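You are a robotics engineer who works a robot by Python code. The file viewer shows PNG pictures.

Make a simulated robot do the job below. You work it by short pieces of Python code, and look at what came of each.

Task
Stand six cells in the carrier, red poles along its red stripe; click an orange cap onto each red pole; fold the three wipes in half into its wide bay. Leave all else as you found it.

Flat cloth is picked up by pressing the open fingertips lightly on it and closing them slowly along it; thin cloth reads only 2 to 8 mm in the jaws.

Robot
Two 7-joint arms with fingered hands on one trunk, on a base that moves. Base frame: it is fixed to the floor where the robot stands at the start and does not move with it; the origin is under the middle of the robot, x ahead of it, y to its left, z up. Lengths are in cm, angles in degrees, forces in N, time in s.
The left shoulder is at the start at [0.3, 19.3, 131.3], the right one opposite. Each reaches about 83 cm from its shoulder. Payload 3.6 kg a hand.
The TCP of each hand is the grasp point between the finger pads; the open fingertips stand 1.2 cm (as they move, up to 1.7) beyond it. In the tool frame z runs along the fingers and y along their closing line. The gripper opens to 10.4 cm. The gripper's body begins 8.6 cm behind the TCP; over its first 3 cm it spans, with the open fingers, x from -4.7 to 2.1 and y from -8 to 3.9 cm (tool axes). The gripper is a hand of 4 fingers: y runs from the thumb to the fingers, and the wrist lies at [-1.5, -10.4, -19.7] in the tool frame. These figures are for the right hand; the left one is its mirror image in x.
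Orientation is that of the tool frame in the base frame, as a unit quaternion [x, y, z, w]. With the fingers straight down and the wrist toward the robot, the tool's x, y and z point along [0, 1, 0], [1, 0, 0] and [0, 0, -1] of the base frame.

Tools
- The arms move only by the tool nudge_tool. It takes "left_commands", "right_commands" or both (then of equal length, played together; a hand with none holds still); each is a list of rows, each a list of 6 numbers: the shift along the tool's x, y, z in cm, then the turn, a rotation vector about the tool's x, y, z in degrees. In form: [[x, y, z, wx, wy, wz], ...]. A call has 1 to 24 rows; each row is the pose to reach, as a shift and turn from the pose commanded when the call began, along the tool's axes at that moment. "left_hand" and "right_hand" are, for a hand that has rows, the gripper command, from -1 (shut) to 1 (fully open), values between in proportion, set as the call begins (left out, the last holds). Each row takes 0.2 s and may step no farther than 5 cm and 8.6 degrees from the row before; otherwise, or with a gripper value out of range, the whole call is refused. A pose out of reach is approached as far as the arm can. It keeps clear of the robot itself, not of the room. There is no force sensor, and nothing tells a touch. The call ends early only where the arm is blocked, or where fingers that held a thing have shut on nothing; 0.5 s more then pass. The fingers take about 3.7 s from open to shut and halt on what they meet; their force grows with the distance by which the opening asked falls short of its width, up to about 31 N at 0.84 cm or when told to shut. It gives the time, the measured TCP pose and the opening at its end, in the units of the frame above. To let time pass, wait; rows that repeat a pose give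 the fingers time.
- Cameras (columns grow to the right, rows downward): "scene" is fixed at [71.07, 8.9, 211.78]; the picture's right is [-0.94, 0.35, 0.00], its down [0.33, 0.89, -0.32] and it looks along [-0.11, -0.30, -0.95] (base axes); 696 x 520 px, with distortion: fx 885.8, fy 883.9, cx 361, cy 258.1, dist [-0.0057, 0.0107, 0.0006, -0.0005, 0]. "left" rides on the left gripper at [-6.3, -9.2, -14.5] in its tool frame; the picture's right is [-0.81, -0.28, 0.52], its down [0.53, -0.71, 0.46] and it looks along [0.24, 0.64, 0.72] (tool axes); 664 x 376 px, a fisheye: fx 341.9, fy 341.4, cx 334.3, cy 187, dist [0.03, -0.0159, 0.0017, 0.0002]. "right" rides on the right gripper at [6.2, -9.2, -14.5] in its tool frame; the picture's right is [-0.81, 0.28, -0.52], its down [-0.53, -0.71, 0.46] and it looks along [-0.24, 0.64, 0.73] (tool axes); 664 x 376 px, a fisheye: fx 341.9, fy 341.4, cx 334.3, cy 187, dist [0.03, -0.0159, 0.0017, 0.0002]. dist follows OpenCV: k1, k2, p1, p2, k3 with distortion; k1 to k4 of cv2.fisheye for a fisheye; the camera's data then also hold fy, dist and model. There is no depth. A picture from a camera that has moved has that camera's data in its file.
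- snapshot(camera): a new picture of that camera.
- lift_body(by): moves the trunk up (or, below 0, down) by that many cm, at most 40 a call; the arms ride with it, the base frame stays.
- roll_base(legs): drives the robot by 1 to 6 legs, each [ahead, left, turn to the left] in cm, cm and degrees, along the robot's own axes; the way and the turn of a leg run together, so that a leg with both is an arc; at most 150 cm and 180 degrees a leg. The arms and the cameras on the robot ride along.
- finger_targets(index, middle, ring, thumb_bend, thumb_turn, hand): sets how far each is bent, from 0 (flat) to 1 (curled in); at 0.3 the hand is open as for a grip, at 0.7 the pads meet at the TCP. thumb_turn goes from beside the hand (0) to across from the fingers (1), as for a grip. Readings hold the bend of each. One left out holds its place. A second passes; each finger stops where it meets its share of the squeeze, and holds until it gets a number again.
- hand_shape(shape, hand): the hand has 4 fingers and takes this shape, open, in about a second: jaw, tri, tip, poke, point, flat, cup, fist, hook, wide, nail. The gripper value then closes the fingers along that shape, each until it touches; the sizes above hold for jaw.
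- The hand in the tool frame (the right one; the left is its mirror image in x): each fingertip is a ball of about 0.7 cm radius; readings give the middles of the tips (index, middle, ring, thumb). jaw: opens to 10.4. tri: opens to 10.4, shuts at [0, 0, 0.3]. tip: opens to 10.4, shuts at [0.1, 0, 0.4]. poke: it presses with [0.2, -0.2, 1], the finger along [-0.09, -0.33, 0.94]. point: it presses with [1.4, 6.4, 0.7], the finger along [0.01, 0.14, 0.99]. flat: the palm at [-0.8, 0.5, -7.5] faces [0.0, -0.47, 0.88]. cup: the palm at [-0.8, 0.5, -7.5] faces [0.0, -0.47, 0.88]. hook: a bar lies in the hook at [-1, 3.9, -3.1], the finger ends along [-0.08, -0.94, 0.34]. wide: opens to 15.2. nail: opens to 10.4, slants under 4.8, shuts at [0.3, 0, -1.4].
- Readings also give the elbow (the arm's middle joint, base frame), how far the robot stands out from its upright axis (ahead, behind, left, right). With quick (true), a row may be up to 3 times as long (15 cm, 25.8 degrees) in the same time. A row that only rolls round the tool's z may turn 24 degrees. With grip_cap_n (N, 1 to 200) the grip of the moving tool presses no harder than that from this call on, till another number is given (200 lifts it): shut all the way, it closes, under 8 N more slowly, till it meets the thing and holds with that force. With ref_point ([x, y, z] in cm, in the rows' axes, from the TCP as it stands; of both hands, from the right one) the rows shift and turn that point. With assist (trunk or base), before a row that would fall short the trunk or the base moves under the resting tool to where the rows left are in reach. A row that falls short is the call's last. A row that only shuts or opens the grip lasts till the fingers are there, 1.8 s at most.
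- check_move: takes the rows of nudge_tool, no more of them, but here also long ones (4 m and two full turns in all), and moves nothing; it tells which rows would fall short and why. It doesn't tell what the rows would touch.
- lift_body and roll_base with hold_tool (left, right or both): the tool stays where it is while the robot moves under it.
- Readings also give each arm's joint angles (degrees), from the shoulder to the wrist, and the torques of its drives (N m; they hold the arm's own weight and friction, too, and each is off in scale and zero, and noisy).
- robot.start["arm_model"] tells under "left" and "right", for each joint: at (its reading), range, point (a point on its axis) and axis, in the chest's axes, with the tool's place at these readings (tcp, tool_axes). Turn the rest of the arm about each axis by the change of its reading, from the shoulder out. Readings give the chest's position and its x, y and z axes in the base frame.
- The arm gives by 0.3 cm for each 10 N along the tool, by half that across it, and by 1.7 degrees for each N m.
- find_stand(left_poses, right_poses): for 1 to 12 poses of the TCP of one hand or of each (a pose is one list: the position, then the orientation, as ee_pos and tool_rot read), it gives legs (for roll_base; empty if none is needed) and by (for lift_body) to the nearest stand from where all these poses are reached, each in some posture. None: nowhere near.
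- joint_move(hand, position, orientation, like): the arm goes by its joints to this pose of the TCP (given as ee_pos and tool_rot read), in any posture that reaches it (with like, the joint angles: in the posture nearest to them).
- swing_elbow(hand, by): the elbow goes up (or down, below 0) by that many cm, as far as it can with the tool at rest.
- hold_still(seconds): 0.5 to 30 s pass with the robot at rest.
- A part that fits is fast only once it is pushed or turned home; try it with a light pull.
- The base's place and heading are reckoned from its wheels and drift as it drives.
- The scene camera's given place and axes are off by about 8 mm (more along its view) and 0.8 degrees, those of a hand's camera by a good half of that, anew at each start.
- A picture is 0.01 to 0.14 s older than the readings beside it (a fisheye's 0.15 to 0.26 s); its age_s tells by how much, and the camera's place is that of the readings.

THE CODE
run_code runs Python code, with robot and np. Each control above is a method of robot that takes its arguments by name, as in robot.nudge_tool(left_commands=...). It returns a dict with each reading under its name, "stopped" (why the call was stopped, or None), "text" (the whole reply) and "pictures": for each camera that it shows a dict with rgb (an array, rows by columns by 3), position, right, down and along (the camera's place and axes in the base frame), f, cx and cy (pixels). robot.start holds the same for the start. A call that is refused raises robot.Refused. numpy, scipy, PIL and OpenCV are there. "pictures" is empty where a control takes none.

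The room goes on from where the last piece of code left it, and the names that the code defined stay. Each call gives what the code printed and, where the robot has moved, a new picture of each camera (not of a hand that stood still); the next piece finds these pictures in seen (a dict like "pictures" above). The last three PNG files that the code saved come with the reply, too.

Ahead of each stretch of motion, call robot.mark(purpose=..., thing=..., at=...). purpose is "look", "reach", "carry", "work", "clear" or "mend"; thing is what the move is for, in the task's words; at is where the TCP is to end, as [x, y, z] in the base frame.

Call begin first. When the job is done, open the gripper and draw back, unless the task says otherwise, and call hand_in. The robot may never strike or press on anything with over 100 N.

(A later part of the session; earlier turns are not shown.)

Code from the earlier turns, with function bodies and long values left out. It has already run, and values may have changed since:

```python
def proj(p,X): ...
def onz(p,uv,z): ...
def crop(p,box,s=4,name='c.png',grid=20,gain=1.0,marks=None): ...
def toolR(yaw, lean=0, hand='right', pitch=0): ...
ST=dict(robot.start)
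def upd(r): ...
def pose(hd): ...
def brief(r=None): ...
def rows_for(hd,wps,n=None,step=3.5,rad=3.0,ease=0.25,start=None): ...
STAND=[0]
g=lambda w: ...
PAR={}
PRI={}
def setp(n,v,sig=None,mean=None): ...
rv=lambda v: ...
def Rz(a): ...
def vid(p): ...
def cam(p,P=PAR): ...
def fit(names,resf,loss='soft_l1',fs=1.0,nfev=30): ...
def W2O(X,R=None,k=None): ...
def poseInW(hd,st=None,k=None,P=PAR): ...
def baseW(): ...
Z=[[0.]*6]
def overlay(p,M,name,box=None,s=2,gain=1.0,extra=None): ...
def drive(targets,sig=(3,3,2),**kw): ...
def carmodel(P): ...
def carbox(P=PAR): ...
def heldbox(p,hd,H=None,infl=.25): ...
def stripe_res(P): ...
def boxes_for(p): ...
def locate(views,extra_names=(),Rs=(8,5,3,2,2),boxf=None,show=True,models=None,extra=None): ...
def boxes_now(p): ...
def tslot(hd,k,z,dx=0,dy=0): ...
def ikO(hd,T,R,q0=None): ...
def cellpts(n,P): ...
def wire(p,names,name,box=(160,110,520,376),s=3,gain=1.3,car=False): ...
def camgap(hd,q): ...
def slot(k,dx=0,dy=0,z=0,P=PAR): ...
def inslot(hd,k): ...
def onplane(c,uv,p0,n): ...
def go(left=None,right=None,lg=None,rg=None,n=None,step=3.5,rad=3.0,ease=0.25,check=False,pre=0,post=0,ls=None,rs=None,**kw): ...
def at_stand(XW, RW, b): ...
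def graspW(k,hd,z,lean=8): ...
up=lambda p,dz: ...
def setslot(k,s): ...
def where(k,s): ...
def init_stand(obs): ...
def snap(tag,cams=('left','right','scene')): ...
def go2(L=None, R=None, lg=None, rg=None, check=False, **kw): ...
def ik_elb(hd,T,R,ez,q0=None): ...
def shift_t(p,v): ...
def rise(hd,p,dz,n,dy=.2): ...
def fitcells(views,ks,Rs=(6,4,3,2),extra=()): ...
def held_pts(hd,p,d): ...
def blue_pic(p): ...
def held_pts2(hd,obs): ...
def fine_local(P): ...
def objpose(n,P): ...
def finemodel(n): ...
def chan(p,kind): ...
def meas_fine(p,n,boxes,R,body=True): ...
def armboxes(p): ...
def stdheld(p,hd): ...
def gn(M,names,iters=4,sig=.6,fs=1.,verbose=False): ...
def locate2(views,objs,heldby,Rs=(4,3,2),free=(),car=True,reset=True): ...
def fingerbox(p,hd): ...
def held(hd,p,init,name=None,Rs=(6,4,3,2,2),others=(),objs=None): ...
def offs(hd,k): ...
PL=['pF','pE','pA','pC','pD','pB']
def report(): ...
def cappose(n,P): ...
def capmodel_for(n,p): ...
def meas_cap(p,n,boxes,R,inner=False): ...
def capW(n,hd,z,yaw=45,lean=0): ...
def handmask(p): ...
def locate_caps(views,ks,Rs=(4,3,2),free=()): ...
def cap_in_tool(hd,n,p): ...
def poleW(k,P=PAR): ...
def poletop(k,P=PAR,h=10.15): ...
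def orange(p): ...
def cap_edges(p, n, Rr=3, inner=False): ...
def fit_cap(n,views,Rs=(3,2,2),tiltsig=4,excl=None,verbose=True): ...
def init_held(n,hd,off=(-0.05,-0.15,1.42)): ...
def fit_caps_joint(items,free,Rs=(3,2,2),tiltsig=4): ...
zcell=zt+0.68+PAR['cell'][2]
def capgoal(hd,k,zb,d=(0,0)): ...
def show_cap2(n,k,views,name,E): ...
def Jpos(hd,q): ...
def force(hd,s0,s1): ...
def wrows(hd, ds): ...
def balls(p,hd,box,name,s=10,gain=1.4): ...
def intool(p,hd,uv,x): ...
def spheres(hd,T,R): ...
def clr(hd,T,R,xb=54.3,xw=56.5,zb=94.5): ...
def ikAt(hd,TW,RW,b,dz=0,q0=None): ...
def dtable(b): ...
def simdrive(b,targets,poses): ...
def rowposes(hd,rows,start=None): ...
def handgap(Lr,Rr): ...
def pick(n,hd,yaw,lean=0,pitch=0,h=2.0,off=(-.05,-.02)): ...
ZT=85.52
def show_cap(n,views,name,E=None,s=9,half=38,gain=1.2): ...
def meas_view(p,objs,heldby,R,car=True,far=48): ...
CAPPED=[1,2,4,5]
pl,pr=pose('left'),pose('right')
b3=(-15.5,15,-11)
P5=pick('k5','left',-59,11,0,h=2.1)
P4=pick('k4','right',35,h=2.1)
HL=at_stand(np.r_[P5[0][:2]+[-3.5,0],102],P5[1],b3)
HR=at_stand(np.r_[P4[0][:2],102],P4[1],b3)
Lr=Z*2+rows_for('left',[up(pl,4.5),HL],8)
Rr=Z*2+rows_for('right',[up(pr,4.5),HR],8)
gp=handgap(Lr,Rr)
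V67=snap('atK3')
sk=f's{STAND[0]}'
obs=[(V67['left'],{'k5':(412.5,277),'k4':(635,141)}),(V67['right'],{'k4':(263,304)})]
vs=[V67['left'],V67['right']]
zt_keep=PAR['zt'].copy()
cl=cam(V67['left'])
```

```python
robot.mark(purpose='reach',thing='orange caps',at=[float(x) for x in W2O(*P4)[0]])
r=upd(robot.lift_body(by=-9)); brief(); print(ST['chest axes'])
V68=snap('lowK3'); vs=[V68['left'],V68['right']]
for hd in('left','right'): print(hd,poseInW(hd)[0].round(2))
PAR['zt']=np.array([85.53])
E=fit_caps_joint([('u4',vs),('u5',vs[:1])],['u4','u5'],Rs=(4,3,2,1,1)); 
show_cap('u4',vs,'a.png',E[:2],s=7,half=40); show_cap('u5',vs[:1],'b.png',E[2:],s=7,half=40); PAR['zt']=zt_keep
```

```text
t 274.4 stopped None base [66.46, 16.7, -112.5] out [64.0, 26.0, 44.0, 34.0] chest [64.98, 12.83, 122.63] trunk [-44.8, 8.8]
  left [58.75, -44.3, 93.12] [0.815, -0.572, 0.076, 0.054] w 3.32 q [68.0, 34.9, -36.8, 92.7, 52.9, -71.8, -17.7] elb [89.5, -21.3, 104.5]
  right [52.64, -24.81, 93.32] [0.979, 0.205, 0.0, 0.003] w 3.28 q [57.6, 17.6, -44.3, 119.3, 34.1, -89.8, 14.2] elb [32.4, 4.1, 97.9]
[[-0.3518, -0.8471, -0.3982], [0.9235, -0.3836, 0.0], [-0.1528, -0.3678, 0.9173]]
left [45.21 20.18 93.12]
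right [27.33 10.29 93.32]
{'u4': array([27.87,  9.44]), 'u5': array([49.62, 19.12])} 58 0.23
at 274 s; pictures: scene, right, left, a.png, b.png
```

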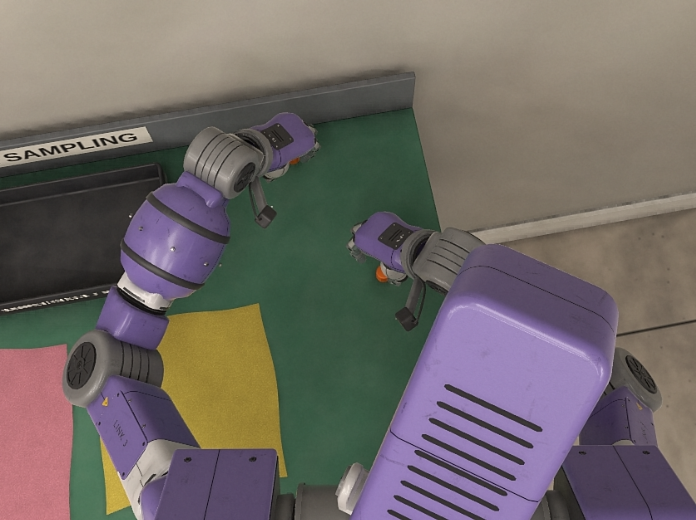

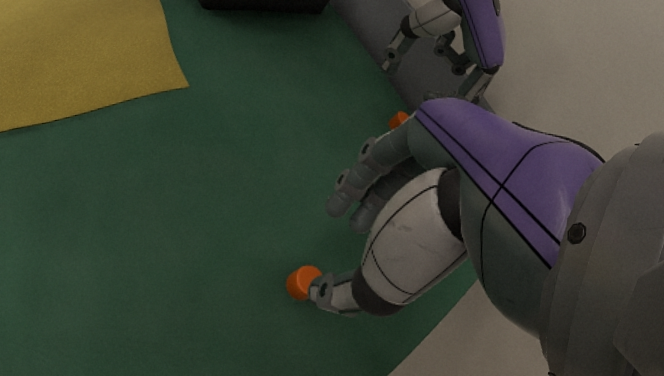

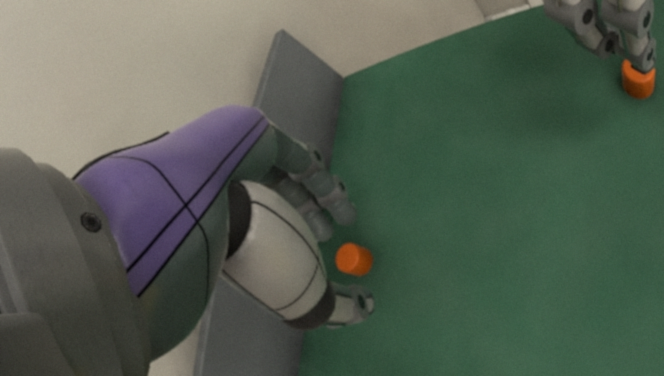

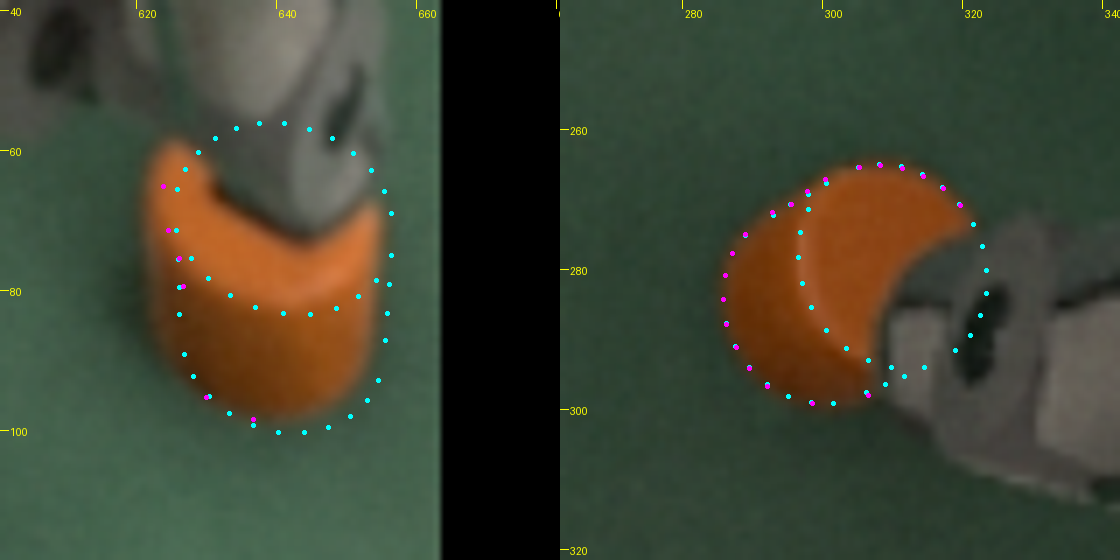

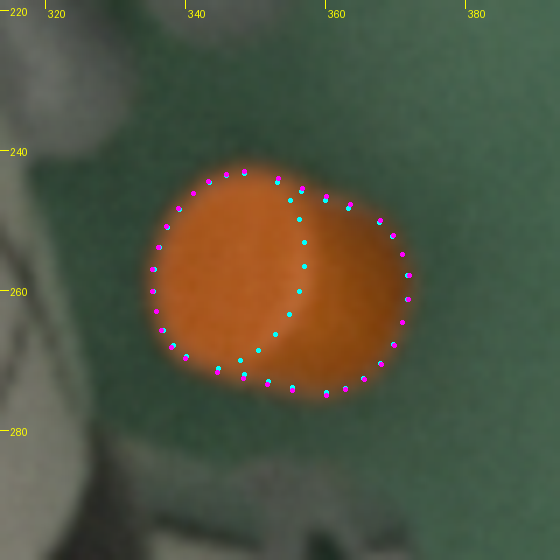

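```python
PAR['k4']=PAR['u4'].copy(); PAR['k5']=PAR['u5'].copy()
P5=pick('k5','left',-59,11,0,h=2.0); P4=pick('k4','right',34,h=2.0)
print(clr('left',*P5,xb=54.5,xw=57,zb=94.8))
G5,G4=W2O(*P5),W2O(*P4)
Lr=rows_for('left',[shift_t(G5,(0,0,-3.8)),G5],7,ease=.35,rad=2); Rr=rows_for('right',[up(G4,3.5),G4],7,ease=.35,rad=2); print(handgap(Lr,Rr))
if go2(Lr,Rr,check=True):
    go2(Lr,Rr,lg=g(4.1),rg=g(4.1)); brief()
    V69=snap('preK3',('left','right')); vs=[V69['left'],V69['right']]
    for k in '45': PAR['t'+k]=np.r_[PAR['k'+k],ZT,0,0]
    PAR['zt']=np.array([85.53])
    E=fit_caps_joint([('u4',vs[1:]),('u5',vs[:1])],['u4','u5'],Rs=(4,3,2,1,1)); 
    show_cap('u4',vs,'a.png',E[:1],s=7,half=50); show_cap('u5',vs,'b.png',E[1:],s=7,half=50)
    for n,hd in(('u4','right'),('u5','left')):
        Rc,t=cap_in_tool(hd,n,vs[0]); print(hd,poseInW(hd)[0].round(2),'bottom',t.round(2),'at grip height',(t+Rc[:,2]*1.45).round(2),ST[hd+'_fingertips'])
    PAR['zt']=zt_keep
```

```text
(np.float64(0.85), 13, np.float64(3.15), np.float64(0.5))
[ 8.7  9.   9.5  9.9 10.  10.1 10.1]
7 rows: every row is in reach
t 277.2 stopped None base [66.46, 16.7, -112.5] out [69.0, 26.0, 40.0, 35.0] chest [64.98, 12.81, 122.63] trunk [-44.8, 8.8]
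  left [56.79, -48.41, 87.97] [0.812, -0.575, 0.079, 0.053] w 3.84 q [70.6, 27.8, -39.1, 74.4, 52.5, -63.6, -27.9] elb [85.4, -21.9, 104.1]
  right [51.77, -25.25, 87.96] [0.98, 0.197, -0.001, -0.003] w 3.72 q [52.8, 19.3, -45.9, 114.1, 30.8, -81.5, 11.4] elb [32.4, 6.4, 96.6]
{'u4': array([27.92,  9.39]), 'u5': array([49.43, 19.2 ])} 55 0.22
right [27.94  9.53 87.96] bottom [-0.11 -0.08  2.43] at grip height [-0.11 -0.09  0.98] [[0.89, 2.75, 0.47], [-0.88, 2.67, 0.41], [-2.45, -0.69, -5.71], [-0.05, -2.78, 0.28]]
left [49.63 19.08 87.97] bottom [-0.57 -0.19  2.38] at grip height [-0.29 -0.2   0.95] [[-0.92, 2.79, 0.35], [0.85, 2.73, 0.41], [2.5, -0.7, -5.64], [0.01, -2.83, 0.33]]
at 277 s; pictures: scene, right, left, a.png, b.png
```

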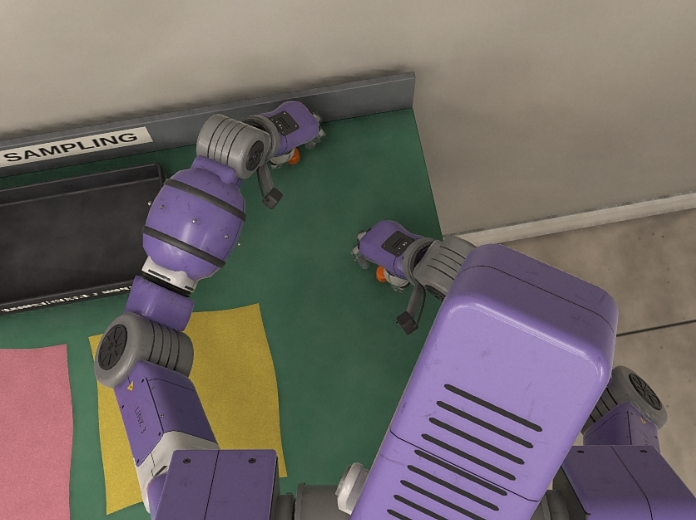

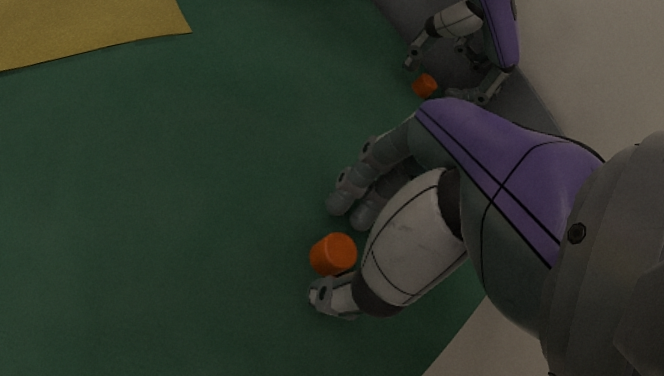

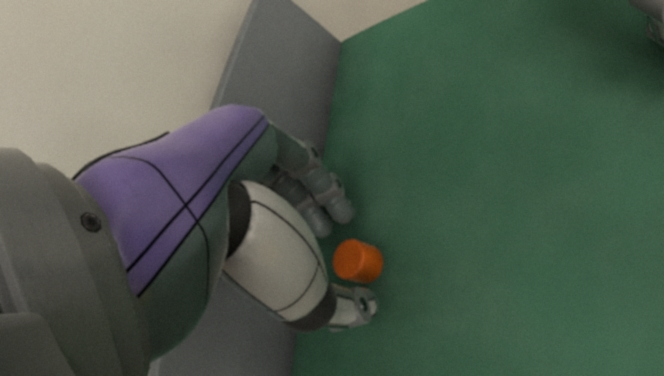

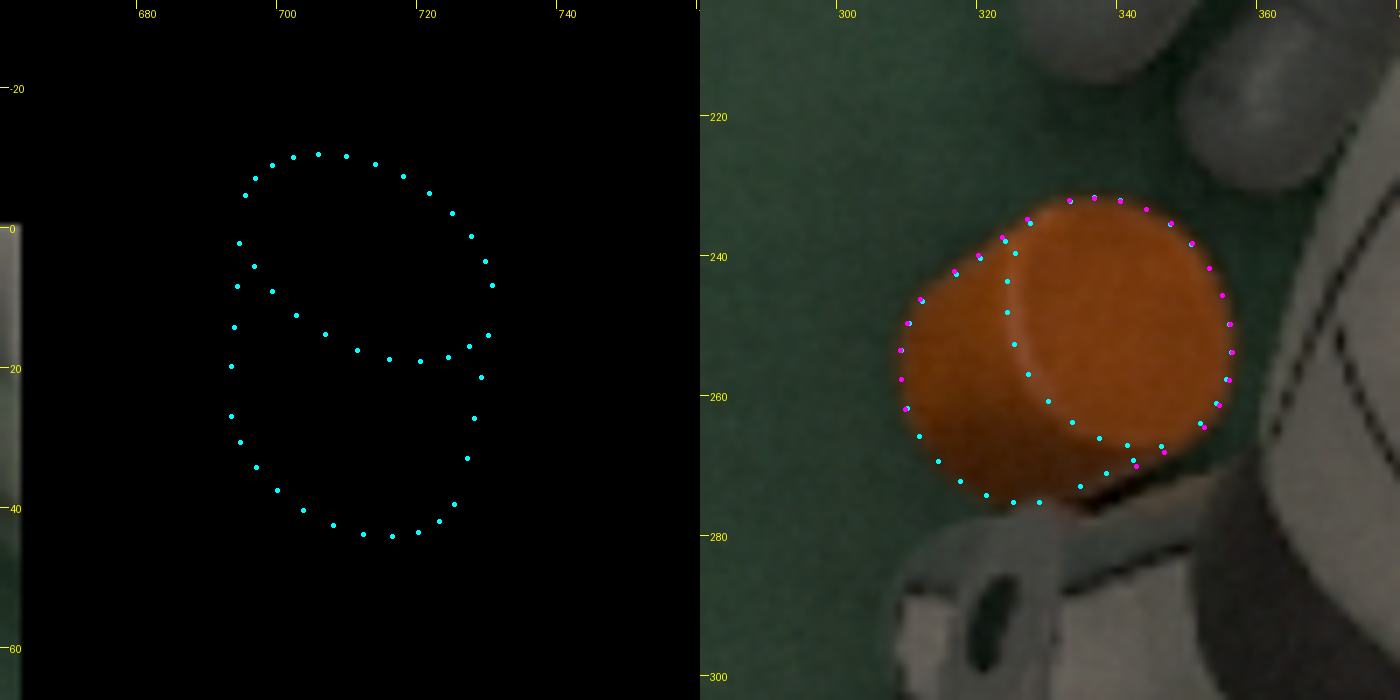

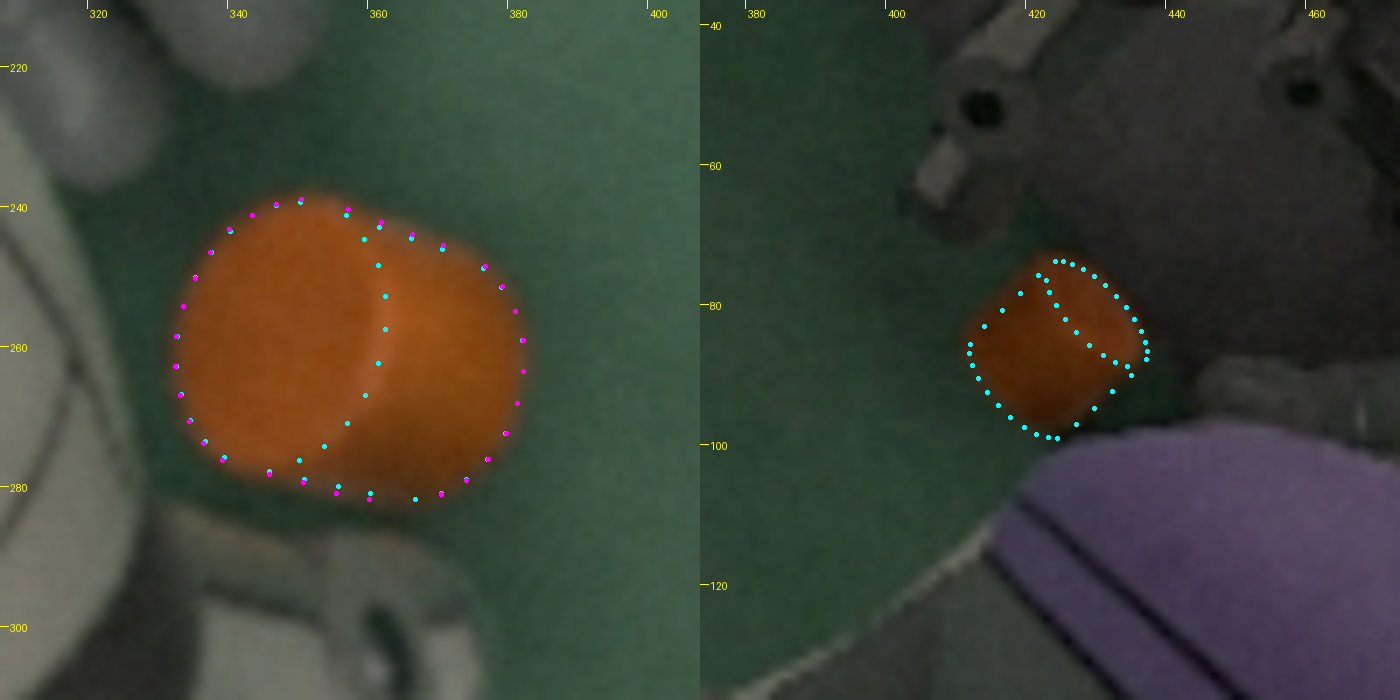

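```python
go2([[-.27,-.13,.27,0,0,0]]*5,[[-.06,-.03,.32,0,0,0]]*5,lg=-1,rg=-1,grip_cap_n=12); brief()
V70=snap('gripK3',('left','right')); vs=[V70['left'],V70['right']]
for k in '45': PAR['t'+k]=np.r_[PAR['u'+k],85.55,0,0]
E=fit_caps_joint([('t4',vs[1:]),('t5',vs)],['t4','t5'],Rs=(3,2,1,1),tiltsig=3)
show_cap('t4',vs[1:],'a.png',E[:1],s=7,half=50); show_cap('t5',vs,'b.png',E[1:],s=7,half=50)
for n,hd in(('t4','right'),('t5','left')):
    Rc,t=cap_in_tool(hd,n,vs[0]); print(hd,poseInW(hd)[0].round(2),'bottom',t.round(2),'axis',Rc[:,2].round(2),ST[hd+'_fingertips'])
```

```text
t 278.7 stopped None base [66.46, 16.7, -112.5] out [68.0, 26.0, 40.0, 35.0] chest [64.98, 12.82, 122.63] trunk [-44.8, 8.8]
  left [56.87, -48.24, 87.68] [0.812, -0.576, 0.08, 0.052] w 1.44 q [70.1, 28.0, -39.1, 74.7, 52.3, -63.3, -27.7] elb [85.6, -21.8, 104.0]
  right [51.7, -25.21, 87.59] [0.98, 0.197, -0.001, -0.003] w 1.6 q [52.5, 19.5, -46.0, 113.8, 30.7, -80.9, 11.2] elb [32.4, 6.6, 96.5]
{'t4': array([27.75,  9.37, 85.84,  0.91, -2.24]), 't5': array([49.51, 19.19, 85.68,  0.31, -3.6 ])} 44 0.14
right [27.91  9.45 87.59] bottom [ 0.02 -0.17  1.75] axis [ 0.01 -0.05 -1.  ] [[0.92, 1.23, 0.46], [-0.89, 1.4, 0.3], [-2.47, -0.66, -5.9], [0.03, -1.57, 0.18]]
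left [49.44 19.12 87.68] bottom [-0.28 -0.01  1.98] axis [ 0.13 -0.04 -0.99] [[-0.9, 1.3, 0.4], [0.78, 1.39, 0.44], [2.54, -0.71, -5.79], [0.08, -1.64, 0.26]]
at 279 s; pictures: scene, right, left, a.png, b.png
```

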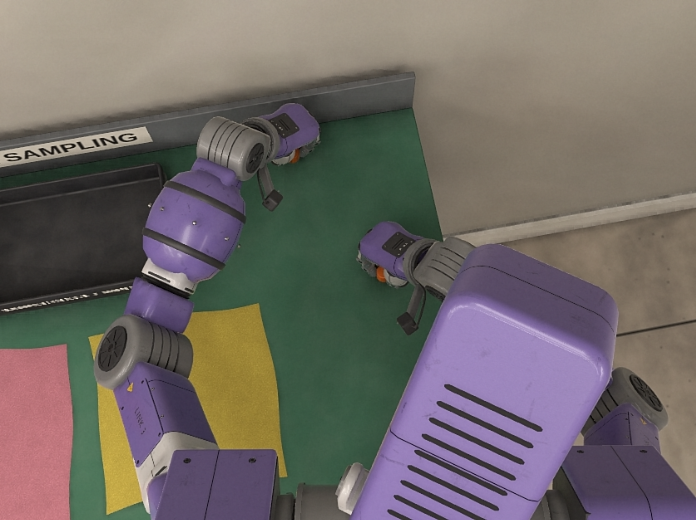

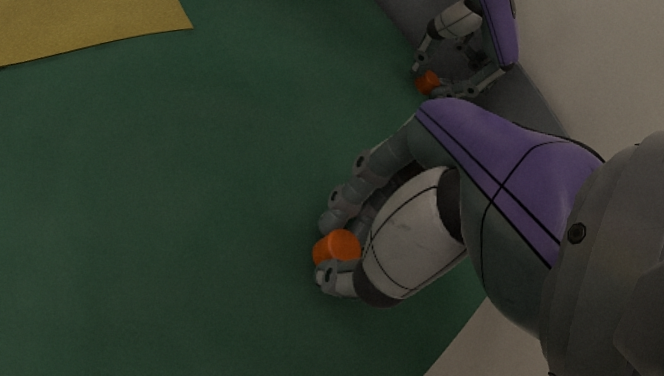

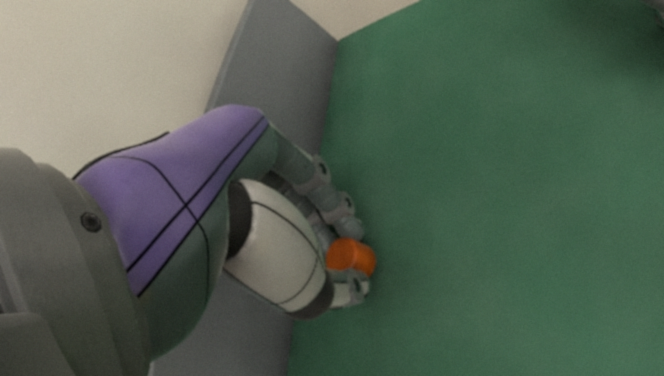

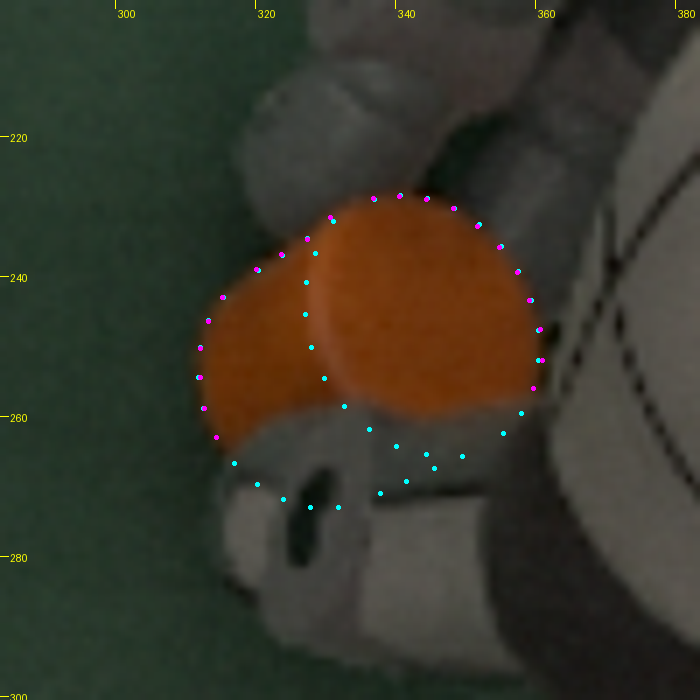

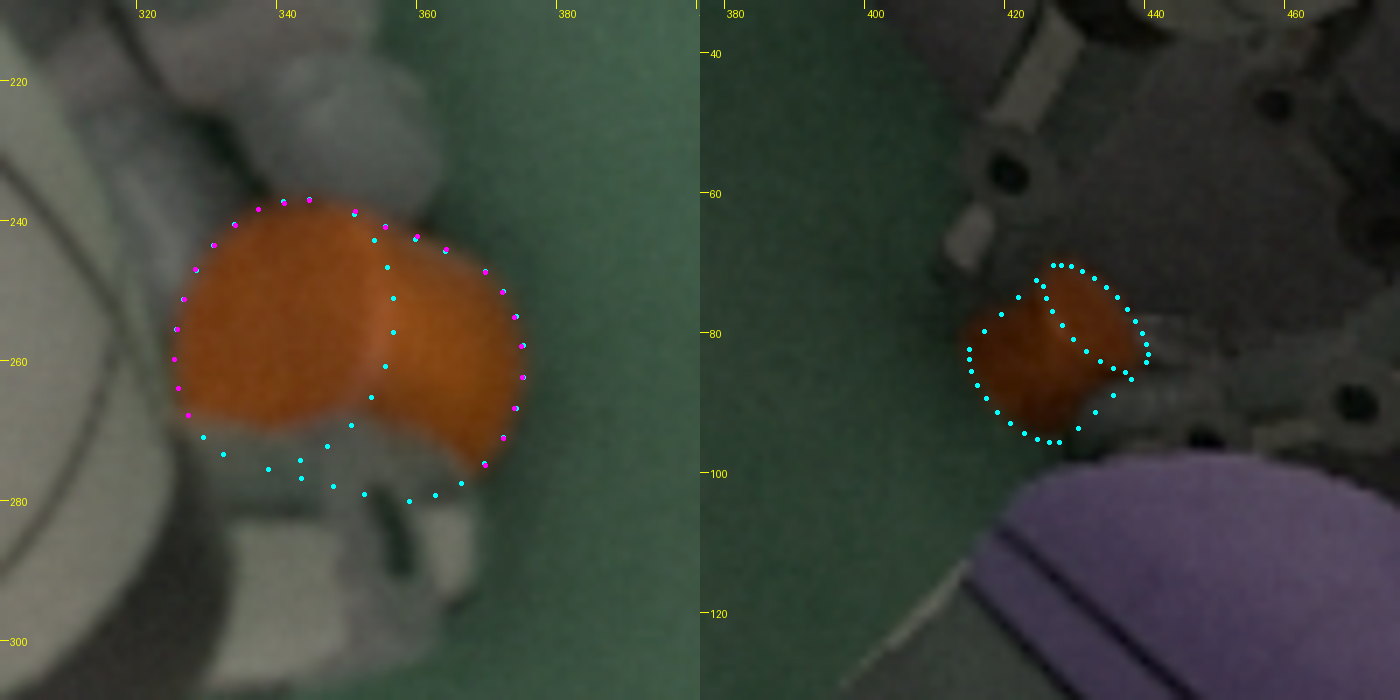

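```python
bK=(-24,88.6,0)
TR=at_stand(np.r_[poleW(3)[:2],102],toolR(45,0,'right'),bK); TL=at_stand(np.r_[poleW(6)[:2],102],toolR(-45,9,'left'),bK)
pl,pr=pose('left'),pose('right')
Rr=rows_for('right',[up(pr,6),TR],11); Lr=rows_for('left',[shift_t(pl,(0,0,-7)),TL],11); gp=handgap(Lr,Rr); print(gp)
for hd,T in(('left',TL),('right',TR)):
    q=ikO(hd,*T); print(hd,q,camgap(hd,q[0]))
simdrive(baseW(),[bK],{'left':TL,'right':TR})
if gp.min()>2 and go2(Lr,Rr,check=True):
    robot.mark(purpose='carry',thing='orange caps',at=[float(x) for x in W2O(np.r_[poleW(3)[:2],97.7],np.eye(3))[0]])
    go2(Lr,Rr); brief()
    if not ST['stopped'] and min(ST['left_width'],ST['right_width'])>.8:
        drive([bK]); brief(); print(baseW())
        V71=snap('atK3p',('left','right'))
```

```text
[9.9 9.4 9.  9.  9.4 8.6 7.1 5.9 4.9 4.6 4.6]
left (array([ 82.,  22., -40.,  89.,  48., -84.,  -6.]), np.float64(0.0), array([ 80.94, -24.44, 108.17])) (np.float64(2.4), np.float64(9.2))
right (array([ 80.,  19., -32.,  84.,  52., -87.,  -9.]), np.float64(0.0), array([ 28.48,  -2.68, 107.4 ])) (np.float64(3.1), np.float64(8.9))
hands max X 49.6 base-table 14.8 base-leg 34.5
11 rows: every row is in reach
t 281.4 stopped None base [66.46, 16.7, -112.5] out [66.0, 26.0, 37.0, 35.0] chest [64.98, 12.82, 122.63] trunk [-44.8, 8.8]
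  left [49.51, -42.22, 102.0] [0.83, -0.552, 0.064, 0.044] w 1.28 q [81.6, 21.7, -39.9, 89.5, 47.8, -84.0, -5.3] elb [81.0, -24.4, 108.1]
  right [36.75, -36.68, 102.03] [0.981, 0.193, 0.001, 0.002] w 1.4 q [79.9, 18.9, -31.8, 84.2, 52.1, -87.2, -8.9] elb [28.4, -2.6, 107.3]
legs [[-14.87, 72.08, 10.97]] stopped None
t 288.5 stopped None base [139.83, 9.81, -101.6] out [66.0, 26.0, 37.0, 35.0] chest [138.85, 5.81, 122.63] trunk [-44.8, 8.8]
  left [134.13, -51.15, 101.99] [0.879, -0.47, 0.068, 0.038] w 1.4 q [81.6, 21.7, -39.8, 89.5, 47.8, -84.0, -5.3] elb [161.6, -27.7, 108.1]
  right [120.55, -48.14, 102.0] [0.958, 0.286, 0.001, 0.003] w 1.4 q [79.9, 18.9, -31.9, 84.3, 52.0, -87.1, -8.9] elb [105.8, -16.2, 107.3]
[-24.01  88.81  -0.07]
at 289 s; pictures: scene, right, left
```

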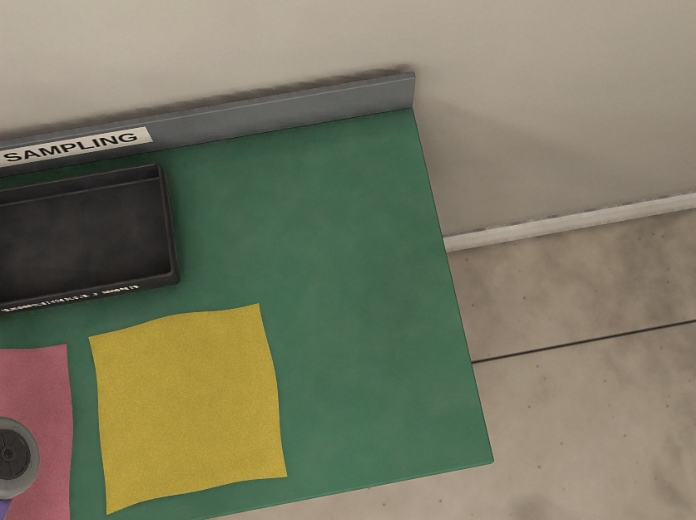

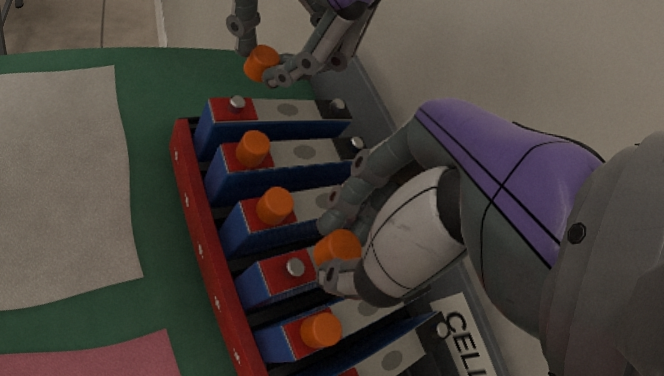

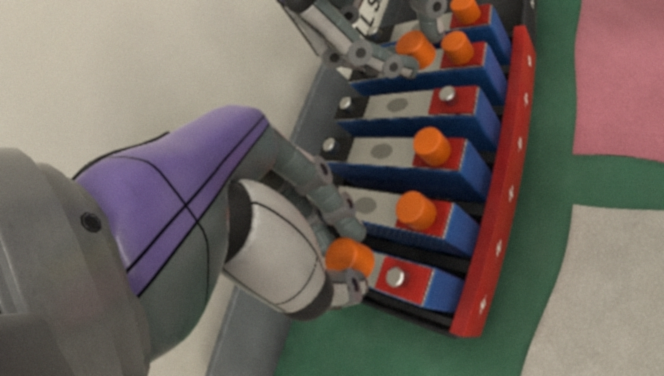

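```python
HOLD=['left','right']; sk=f's{STAND[0]}'; vs=[V71['left'],V71['right']]
obs=[(V71['left'],{3:(447,93),6:(396,276)}),(V71['right'],{6:(237,102),3:(295,266)})]
fit([sk],lambda P:np.concatenate([(proj(cam(p,P),[poletop(k,P,10.03) for k in d])-np.array(list(d.values()))).ravel()/1.5 for p,d in obs])); print(baseW())
def locate3(views,Rs=(4,3,2,2),free=(),sv=.12):
    k=f's{STAND[0]}'
    for p in views: PRI[f'v{vid(p)}']=(np.zeros(6),np.array([sv]*3+[.12]*3))
    for Rr in Rs:
        M=sum([meas_view(p,PL,[],Rr,False) for p in views],[])
        gn(M,[k]+list(free)+[f'v{vid(p)}' for p in views],iters=4,fs=max(1,Rr/2),verbose=Rr==Rs[-1])
    print('base',baseW(),[PAR[f'v{vid(p)}'].round(2) for p in views]); return M
M=locate3(vs)
old={n:PAR[n].copy() for n in PL}
for n in PL: PRI[n]=(PAR[n].copy(),np.array([.08,.08,.4]))
M=locate3(vs,Rs=(2,2),free=PL); print([(PAR[n]-old[n]).round(2) for n in PL])
T,R=poseInW('right'); PAR['h1']=np.r_[T+R@[-.05,-.05,1.9],0,0]; T,R=poseInW('left'); PAR['h2']=np.r_[T+R@[-.28,0,1.95],0,0]
E=fit_caps_joint([('h1',vs),('h2',vs)],['h1','h2'],Rs=(3,2,1,.5,.5),tiltsig=5)
show_cap('h1',vs,'a.png',E[:2],s=7,half=50); show_cap('h2',vs,'b.png',E[2:],s=7,half=50)
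for n,hd in(('h1','right'),('h2','left')):
    Rc,t=cap_in_tool(hd,n,vs[0]); print(hd,poseInW(hd)[0].round(2),'bottom',t.round(2),'axis',Rc[:,2].round(3))
ks=[2,4,5]
for k in ks: PAR[f'c{k}']=np.r_[poleW(k)[:2],zcell+.25,0,0]
E=fit_caps_joint([(f'c{k}',vs) for k in ks],[f'c{k}' for k in ks],Rs=(2,1,.5,.5),tiltsig=.5)
for k in ks: print(k,(PAR[f'c{k}'][:3]-np.r_[poleW(k)[:2],zcell]).round(2))
overlay(V71['right'],M,'c.png',(150,20,420,376),2.6,gain=1.3)
```

```text
[-23.56  89.25  -0.62]
n 364 median px 0.279
n 364 median px 0.28
base [-23.57  89.05  -0.43] [array([ 0.01, -0.03, -0.09, -0.06,  0.03, -0.01]), array([ 0.03, -0.  ,  0.08, -0.12, -0.  , -0.  ])]
n 364 median px 0.202
n 365 median px 0.207
base [-23.59  88.96  -0.36] [array([-0.01, -0.01, -0.09, -0.04,  0.02, -0.02]), array([ 0.02,  0.03,  0.08, -0.02,  0.03,  0.03])]
[array([0.01, 0.02, 0.09]), array([-0.04, -0.04,  0.23]), array([ 0.  , -0.01,  0.06]), array([ 0.02, -0.01,  0.01]), array([ 0.01,  0.06, -0.37]), array([-0.01, -0.01,  0.09])]
{'h1': array([ 36.96,  81.2 , 100.1 ,   1.71,   3.5 ]), 'h2': array([ 37.21,  95.33, 100.04,   0.62,   2.25])} 96 0.23
right [ 37.    81.34 102.  ] bottom [-0.07 -0.15  1.9 ] axis [-0.06  0.03 -1.  ]
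left [ 37.31  95.25 101.99] bottom [-0.32 -0.14  1.92] axis [ 0.17  0.04 -0.98]
{'c2': array([36.64, 77.13, 95.56,  0.24,  0.36]), 'c4': array([36.9 , 86.15, 95.62,  0.07, -0.09]), 'c5': array([36.79, 90.9 , 95.64,  0.21,  0.22])} 172 0.22
2 [-0.   -0.01  0.15]
4 [-0.02 -0.01  0.21]
5 [-0.04  0.    0.23]
at 289 s; pictures: a.png, b.png, c.png
```

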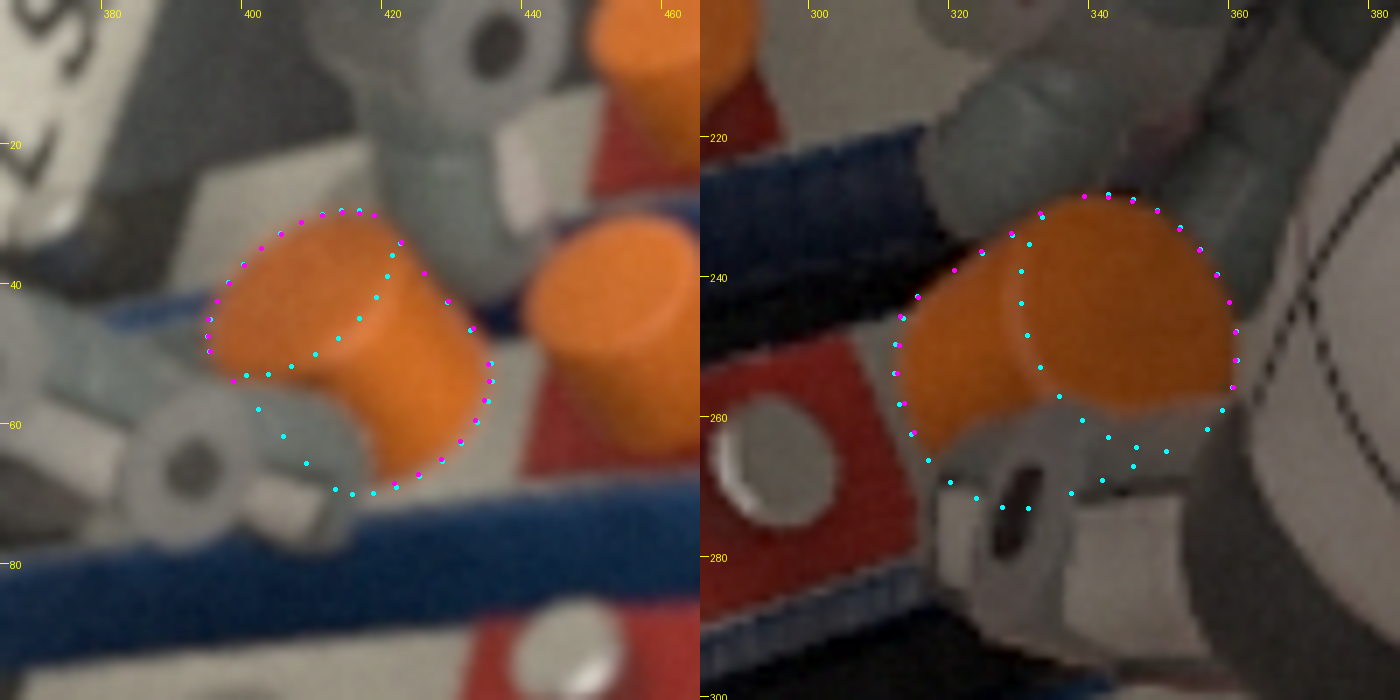

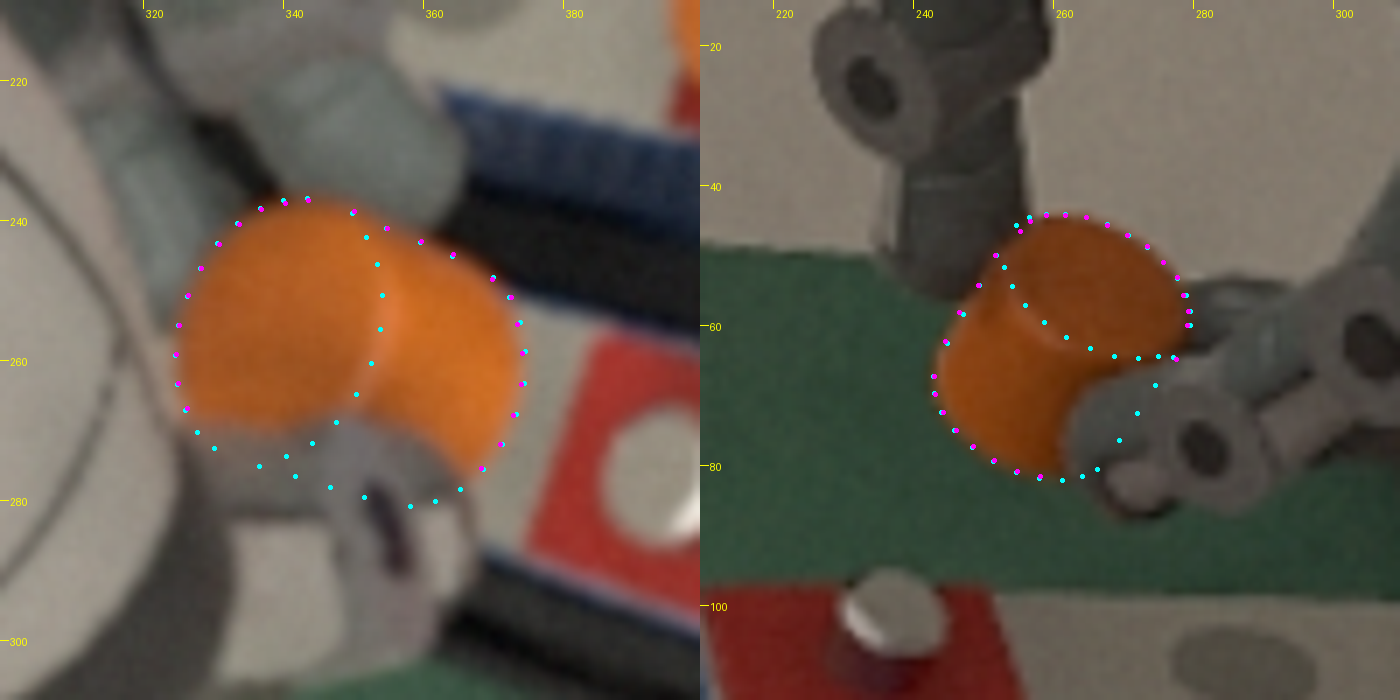

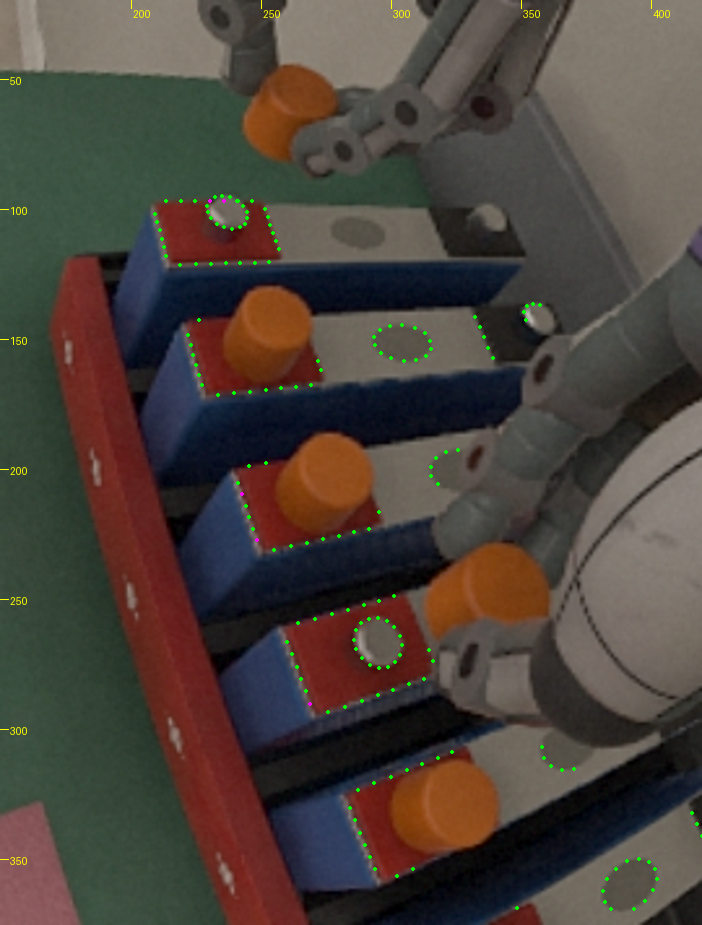

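```python
S_=dict(ST); PAIR=[('h1','right',3),('h2','left',6)]; G={}; OFF={}
for n,hd,k in PAIR:
    T,R=poseInW(hd); OFF[hd]=cap_in_tool(hd,n,vs[0])[1]; Rn=rv([-.65*PAR[n][3],-.65*PAR[n][4],0])@R
    G[hd]=W2O(np.r_[poleW(k)[:2]-[.08,.05],96.6]-Rn@OFF[hd],Rn)
if go(left=[G['left']],right=[G['right']],n=5,check=True):
    go(left=[G['left']],right=[G['right']],n=5); brief(); S0=dict(ST)
    for n,hd,k in PAIR:
        T,R=poseInW(hd); PAR[n]=np.r_[T+R@OFF[hd],0,0]
    def look_caps(tag,pairs,S_,Rs=(2,1,.5,.5)):
        for hd in('left','right'): print(hd,'moved',(poseInW(hd)[0]-poseInW(hd,S_)[0]).round(2),'z',poseInW(hd)[0][2].round(2),(Rz(-ST['robot x, y, heading'][2])@np.array(ST['chest axes']).T@force(hd,S0,ST)[0]).round(1),ST[hd+'_fingertips'])
        V=snap(tag,('left','right')); vs=[V['left'],V['right']]
        M=locate3(vs,Rs=(3,2,2),sv=.07)
        E=fit_caps_joint([(n,vs) for n,hd,k in pairs],[n for n,hd,k in pairs],Rs=Rs,tiltsig=1.5)
        for j,(n,hd,k) in enumerate(pairs):
            show_cap2(n,k,vs,'ab'[j]+'.png',E[2*j:2*j+2]); print(hd,cap_in_tool(hd,n,vs[0])[1],'cap-pole',(PAR[n][:3]-np.r_[poleW(k)[:2],zcell]).round(2))
        return V
    V72=look_caps('hoverK3',PAIR,S_,Rs=(1.5,1,.5,.5))
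```

```text
5 rows: every row is in reach
t 290.0 stopped None base [139.84, 9.81, -101.6] out [65.0, 26.0, 37.0, 36.0] chest [138.85, 5.82, 122.63] trunk [-44.8, 8.8]
  left [134.31, -50.76, 98.58] [0.879, -0.469, 0.07, 0.049] w 1.36 q [76.8, 23.0, -40.5, 91.6, 45.3, -79.6, -5.4] elb [162.6, -26.4, 106.0]
  right [121.09, -47.85, 98.5] [0.958, 0.285, -0.014, 0.016] w 1.56 q [75.0, 19.6, -33.3, 87.2, 48.6, -82.6, -9.0] elb [105.8, -14.8, 105.1]
left moved [-0.42  0.1  -3.41] z 98.58 [0. 0. 0.] [[-0.93, 1.22, 0.47], [0.88, 1.35, 0.41], [2.5, -0.41, -6.55], [0.08, -1.64, 0.26]]
right moved [-0.39  0.47 -3.5 ] z 98.5 [0. 0. 0.] [[0.83, 1.07, 0.39], [-0.9, 1.43, 0.39], [-2.45, -0.36, -6.61], [-0.01, -1.56, 0.18]]
n 154 median px 0.225
n 154 median px 0.224
base [-23.59  89.01  -0.35] [array([-0.07,  0.02, -0.07, -0.01, -0.06, -0.08]), array([ 0.04,  0.03, -0.03, -0.04,  0.09,  0.04])]
{'h1': array([36.62, 81.64, 96.69, -0.77, -0.04]), 'h2': array([36.9 , 95.55, 96.65,  0.81,  0.37])} 96 0.2
right [-0.1  -0.21  1.81] cap-pole [-0.1  -0.02  1.28]
left [-0.23 -0.13  1.92] cap-pole [-0.05  0.08  1.23]
at 290 s; pictures: scene, right, left, a.png, b.png
```

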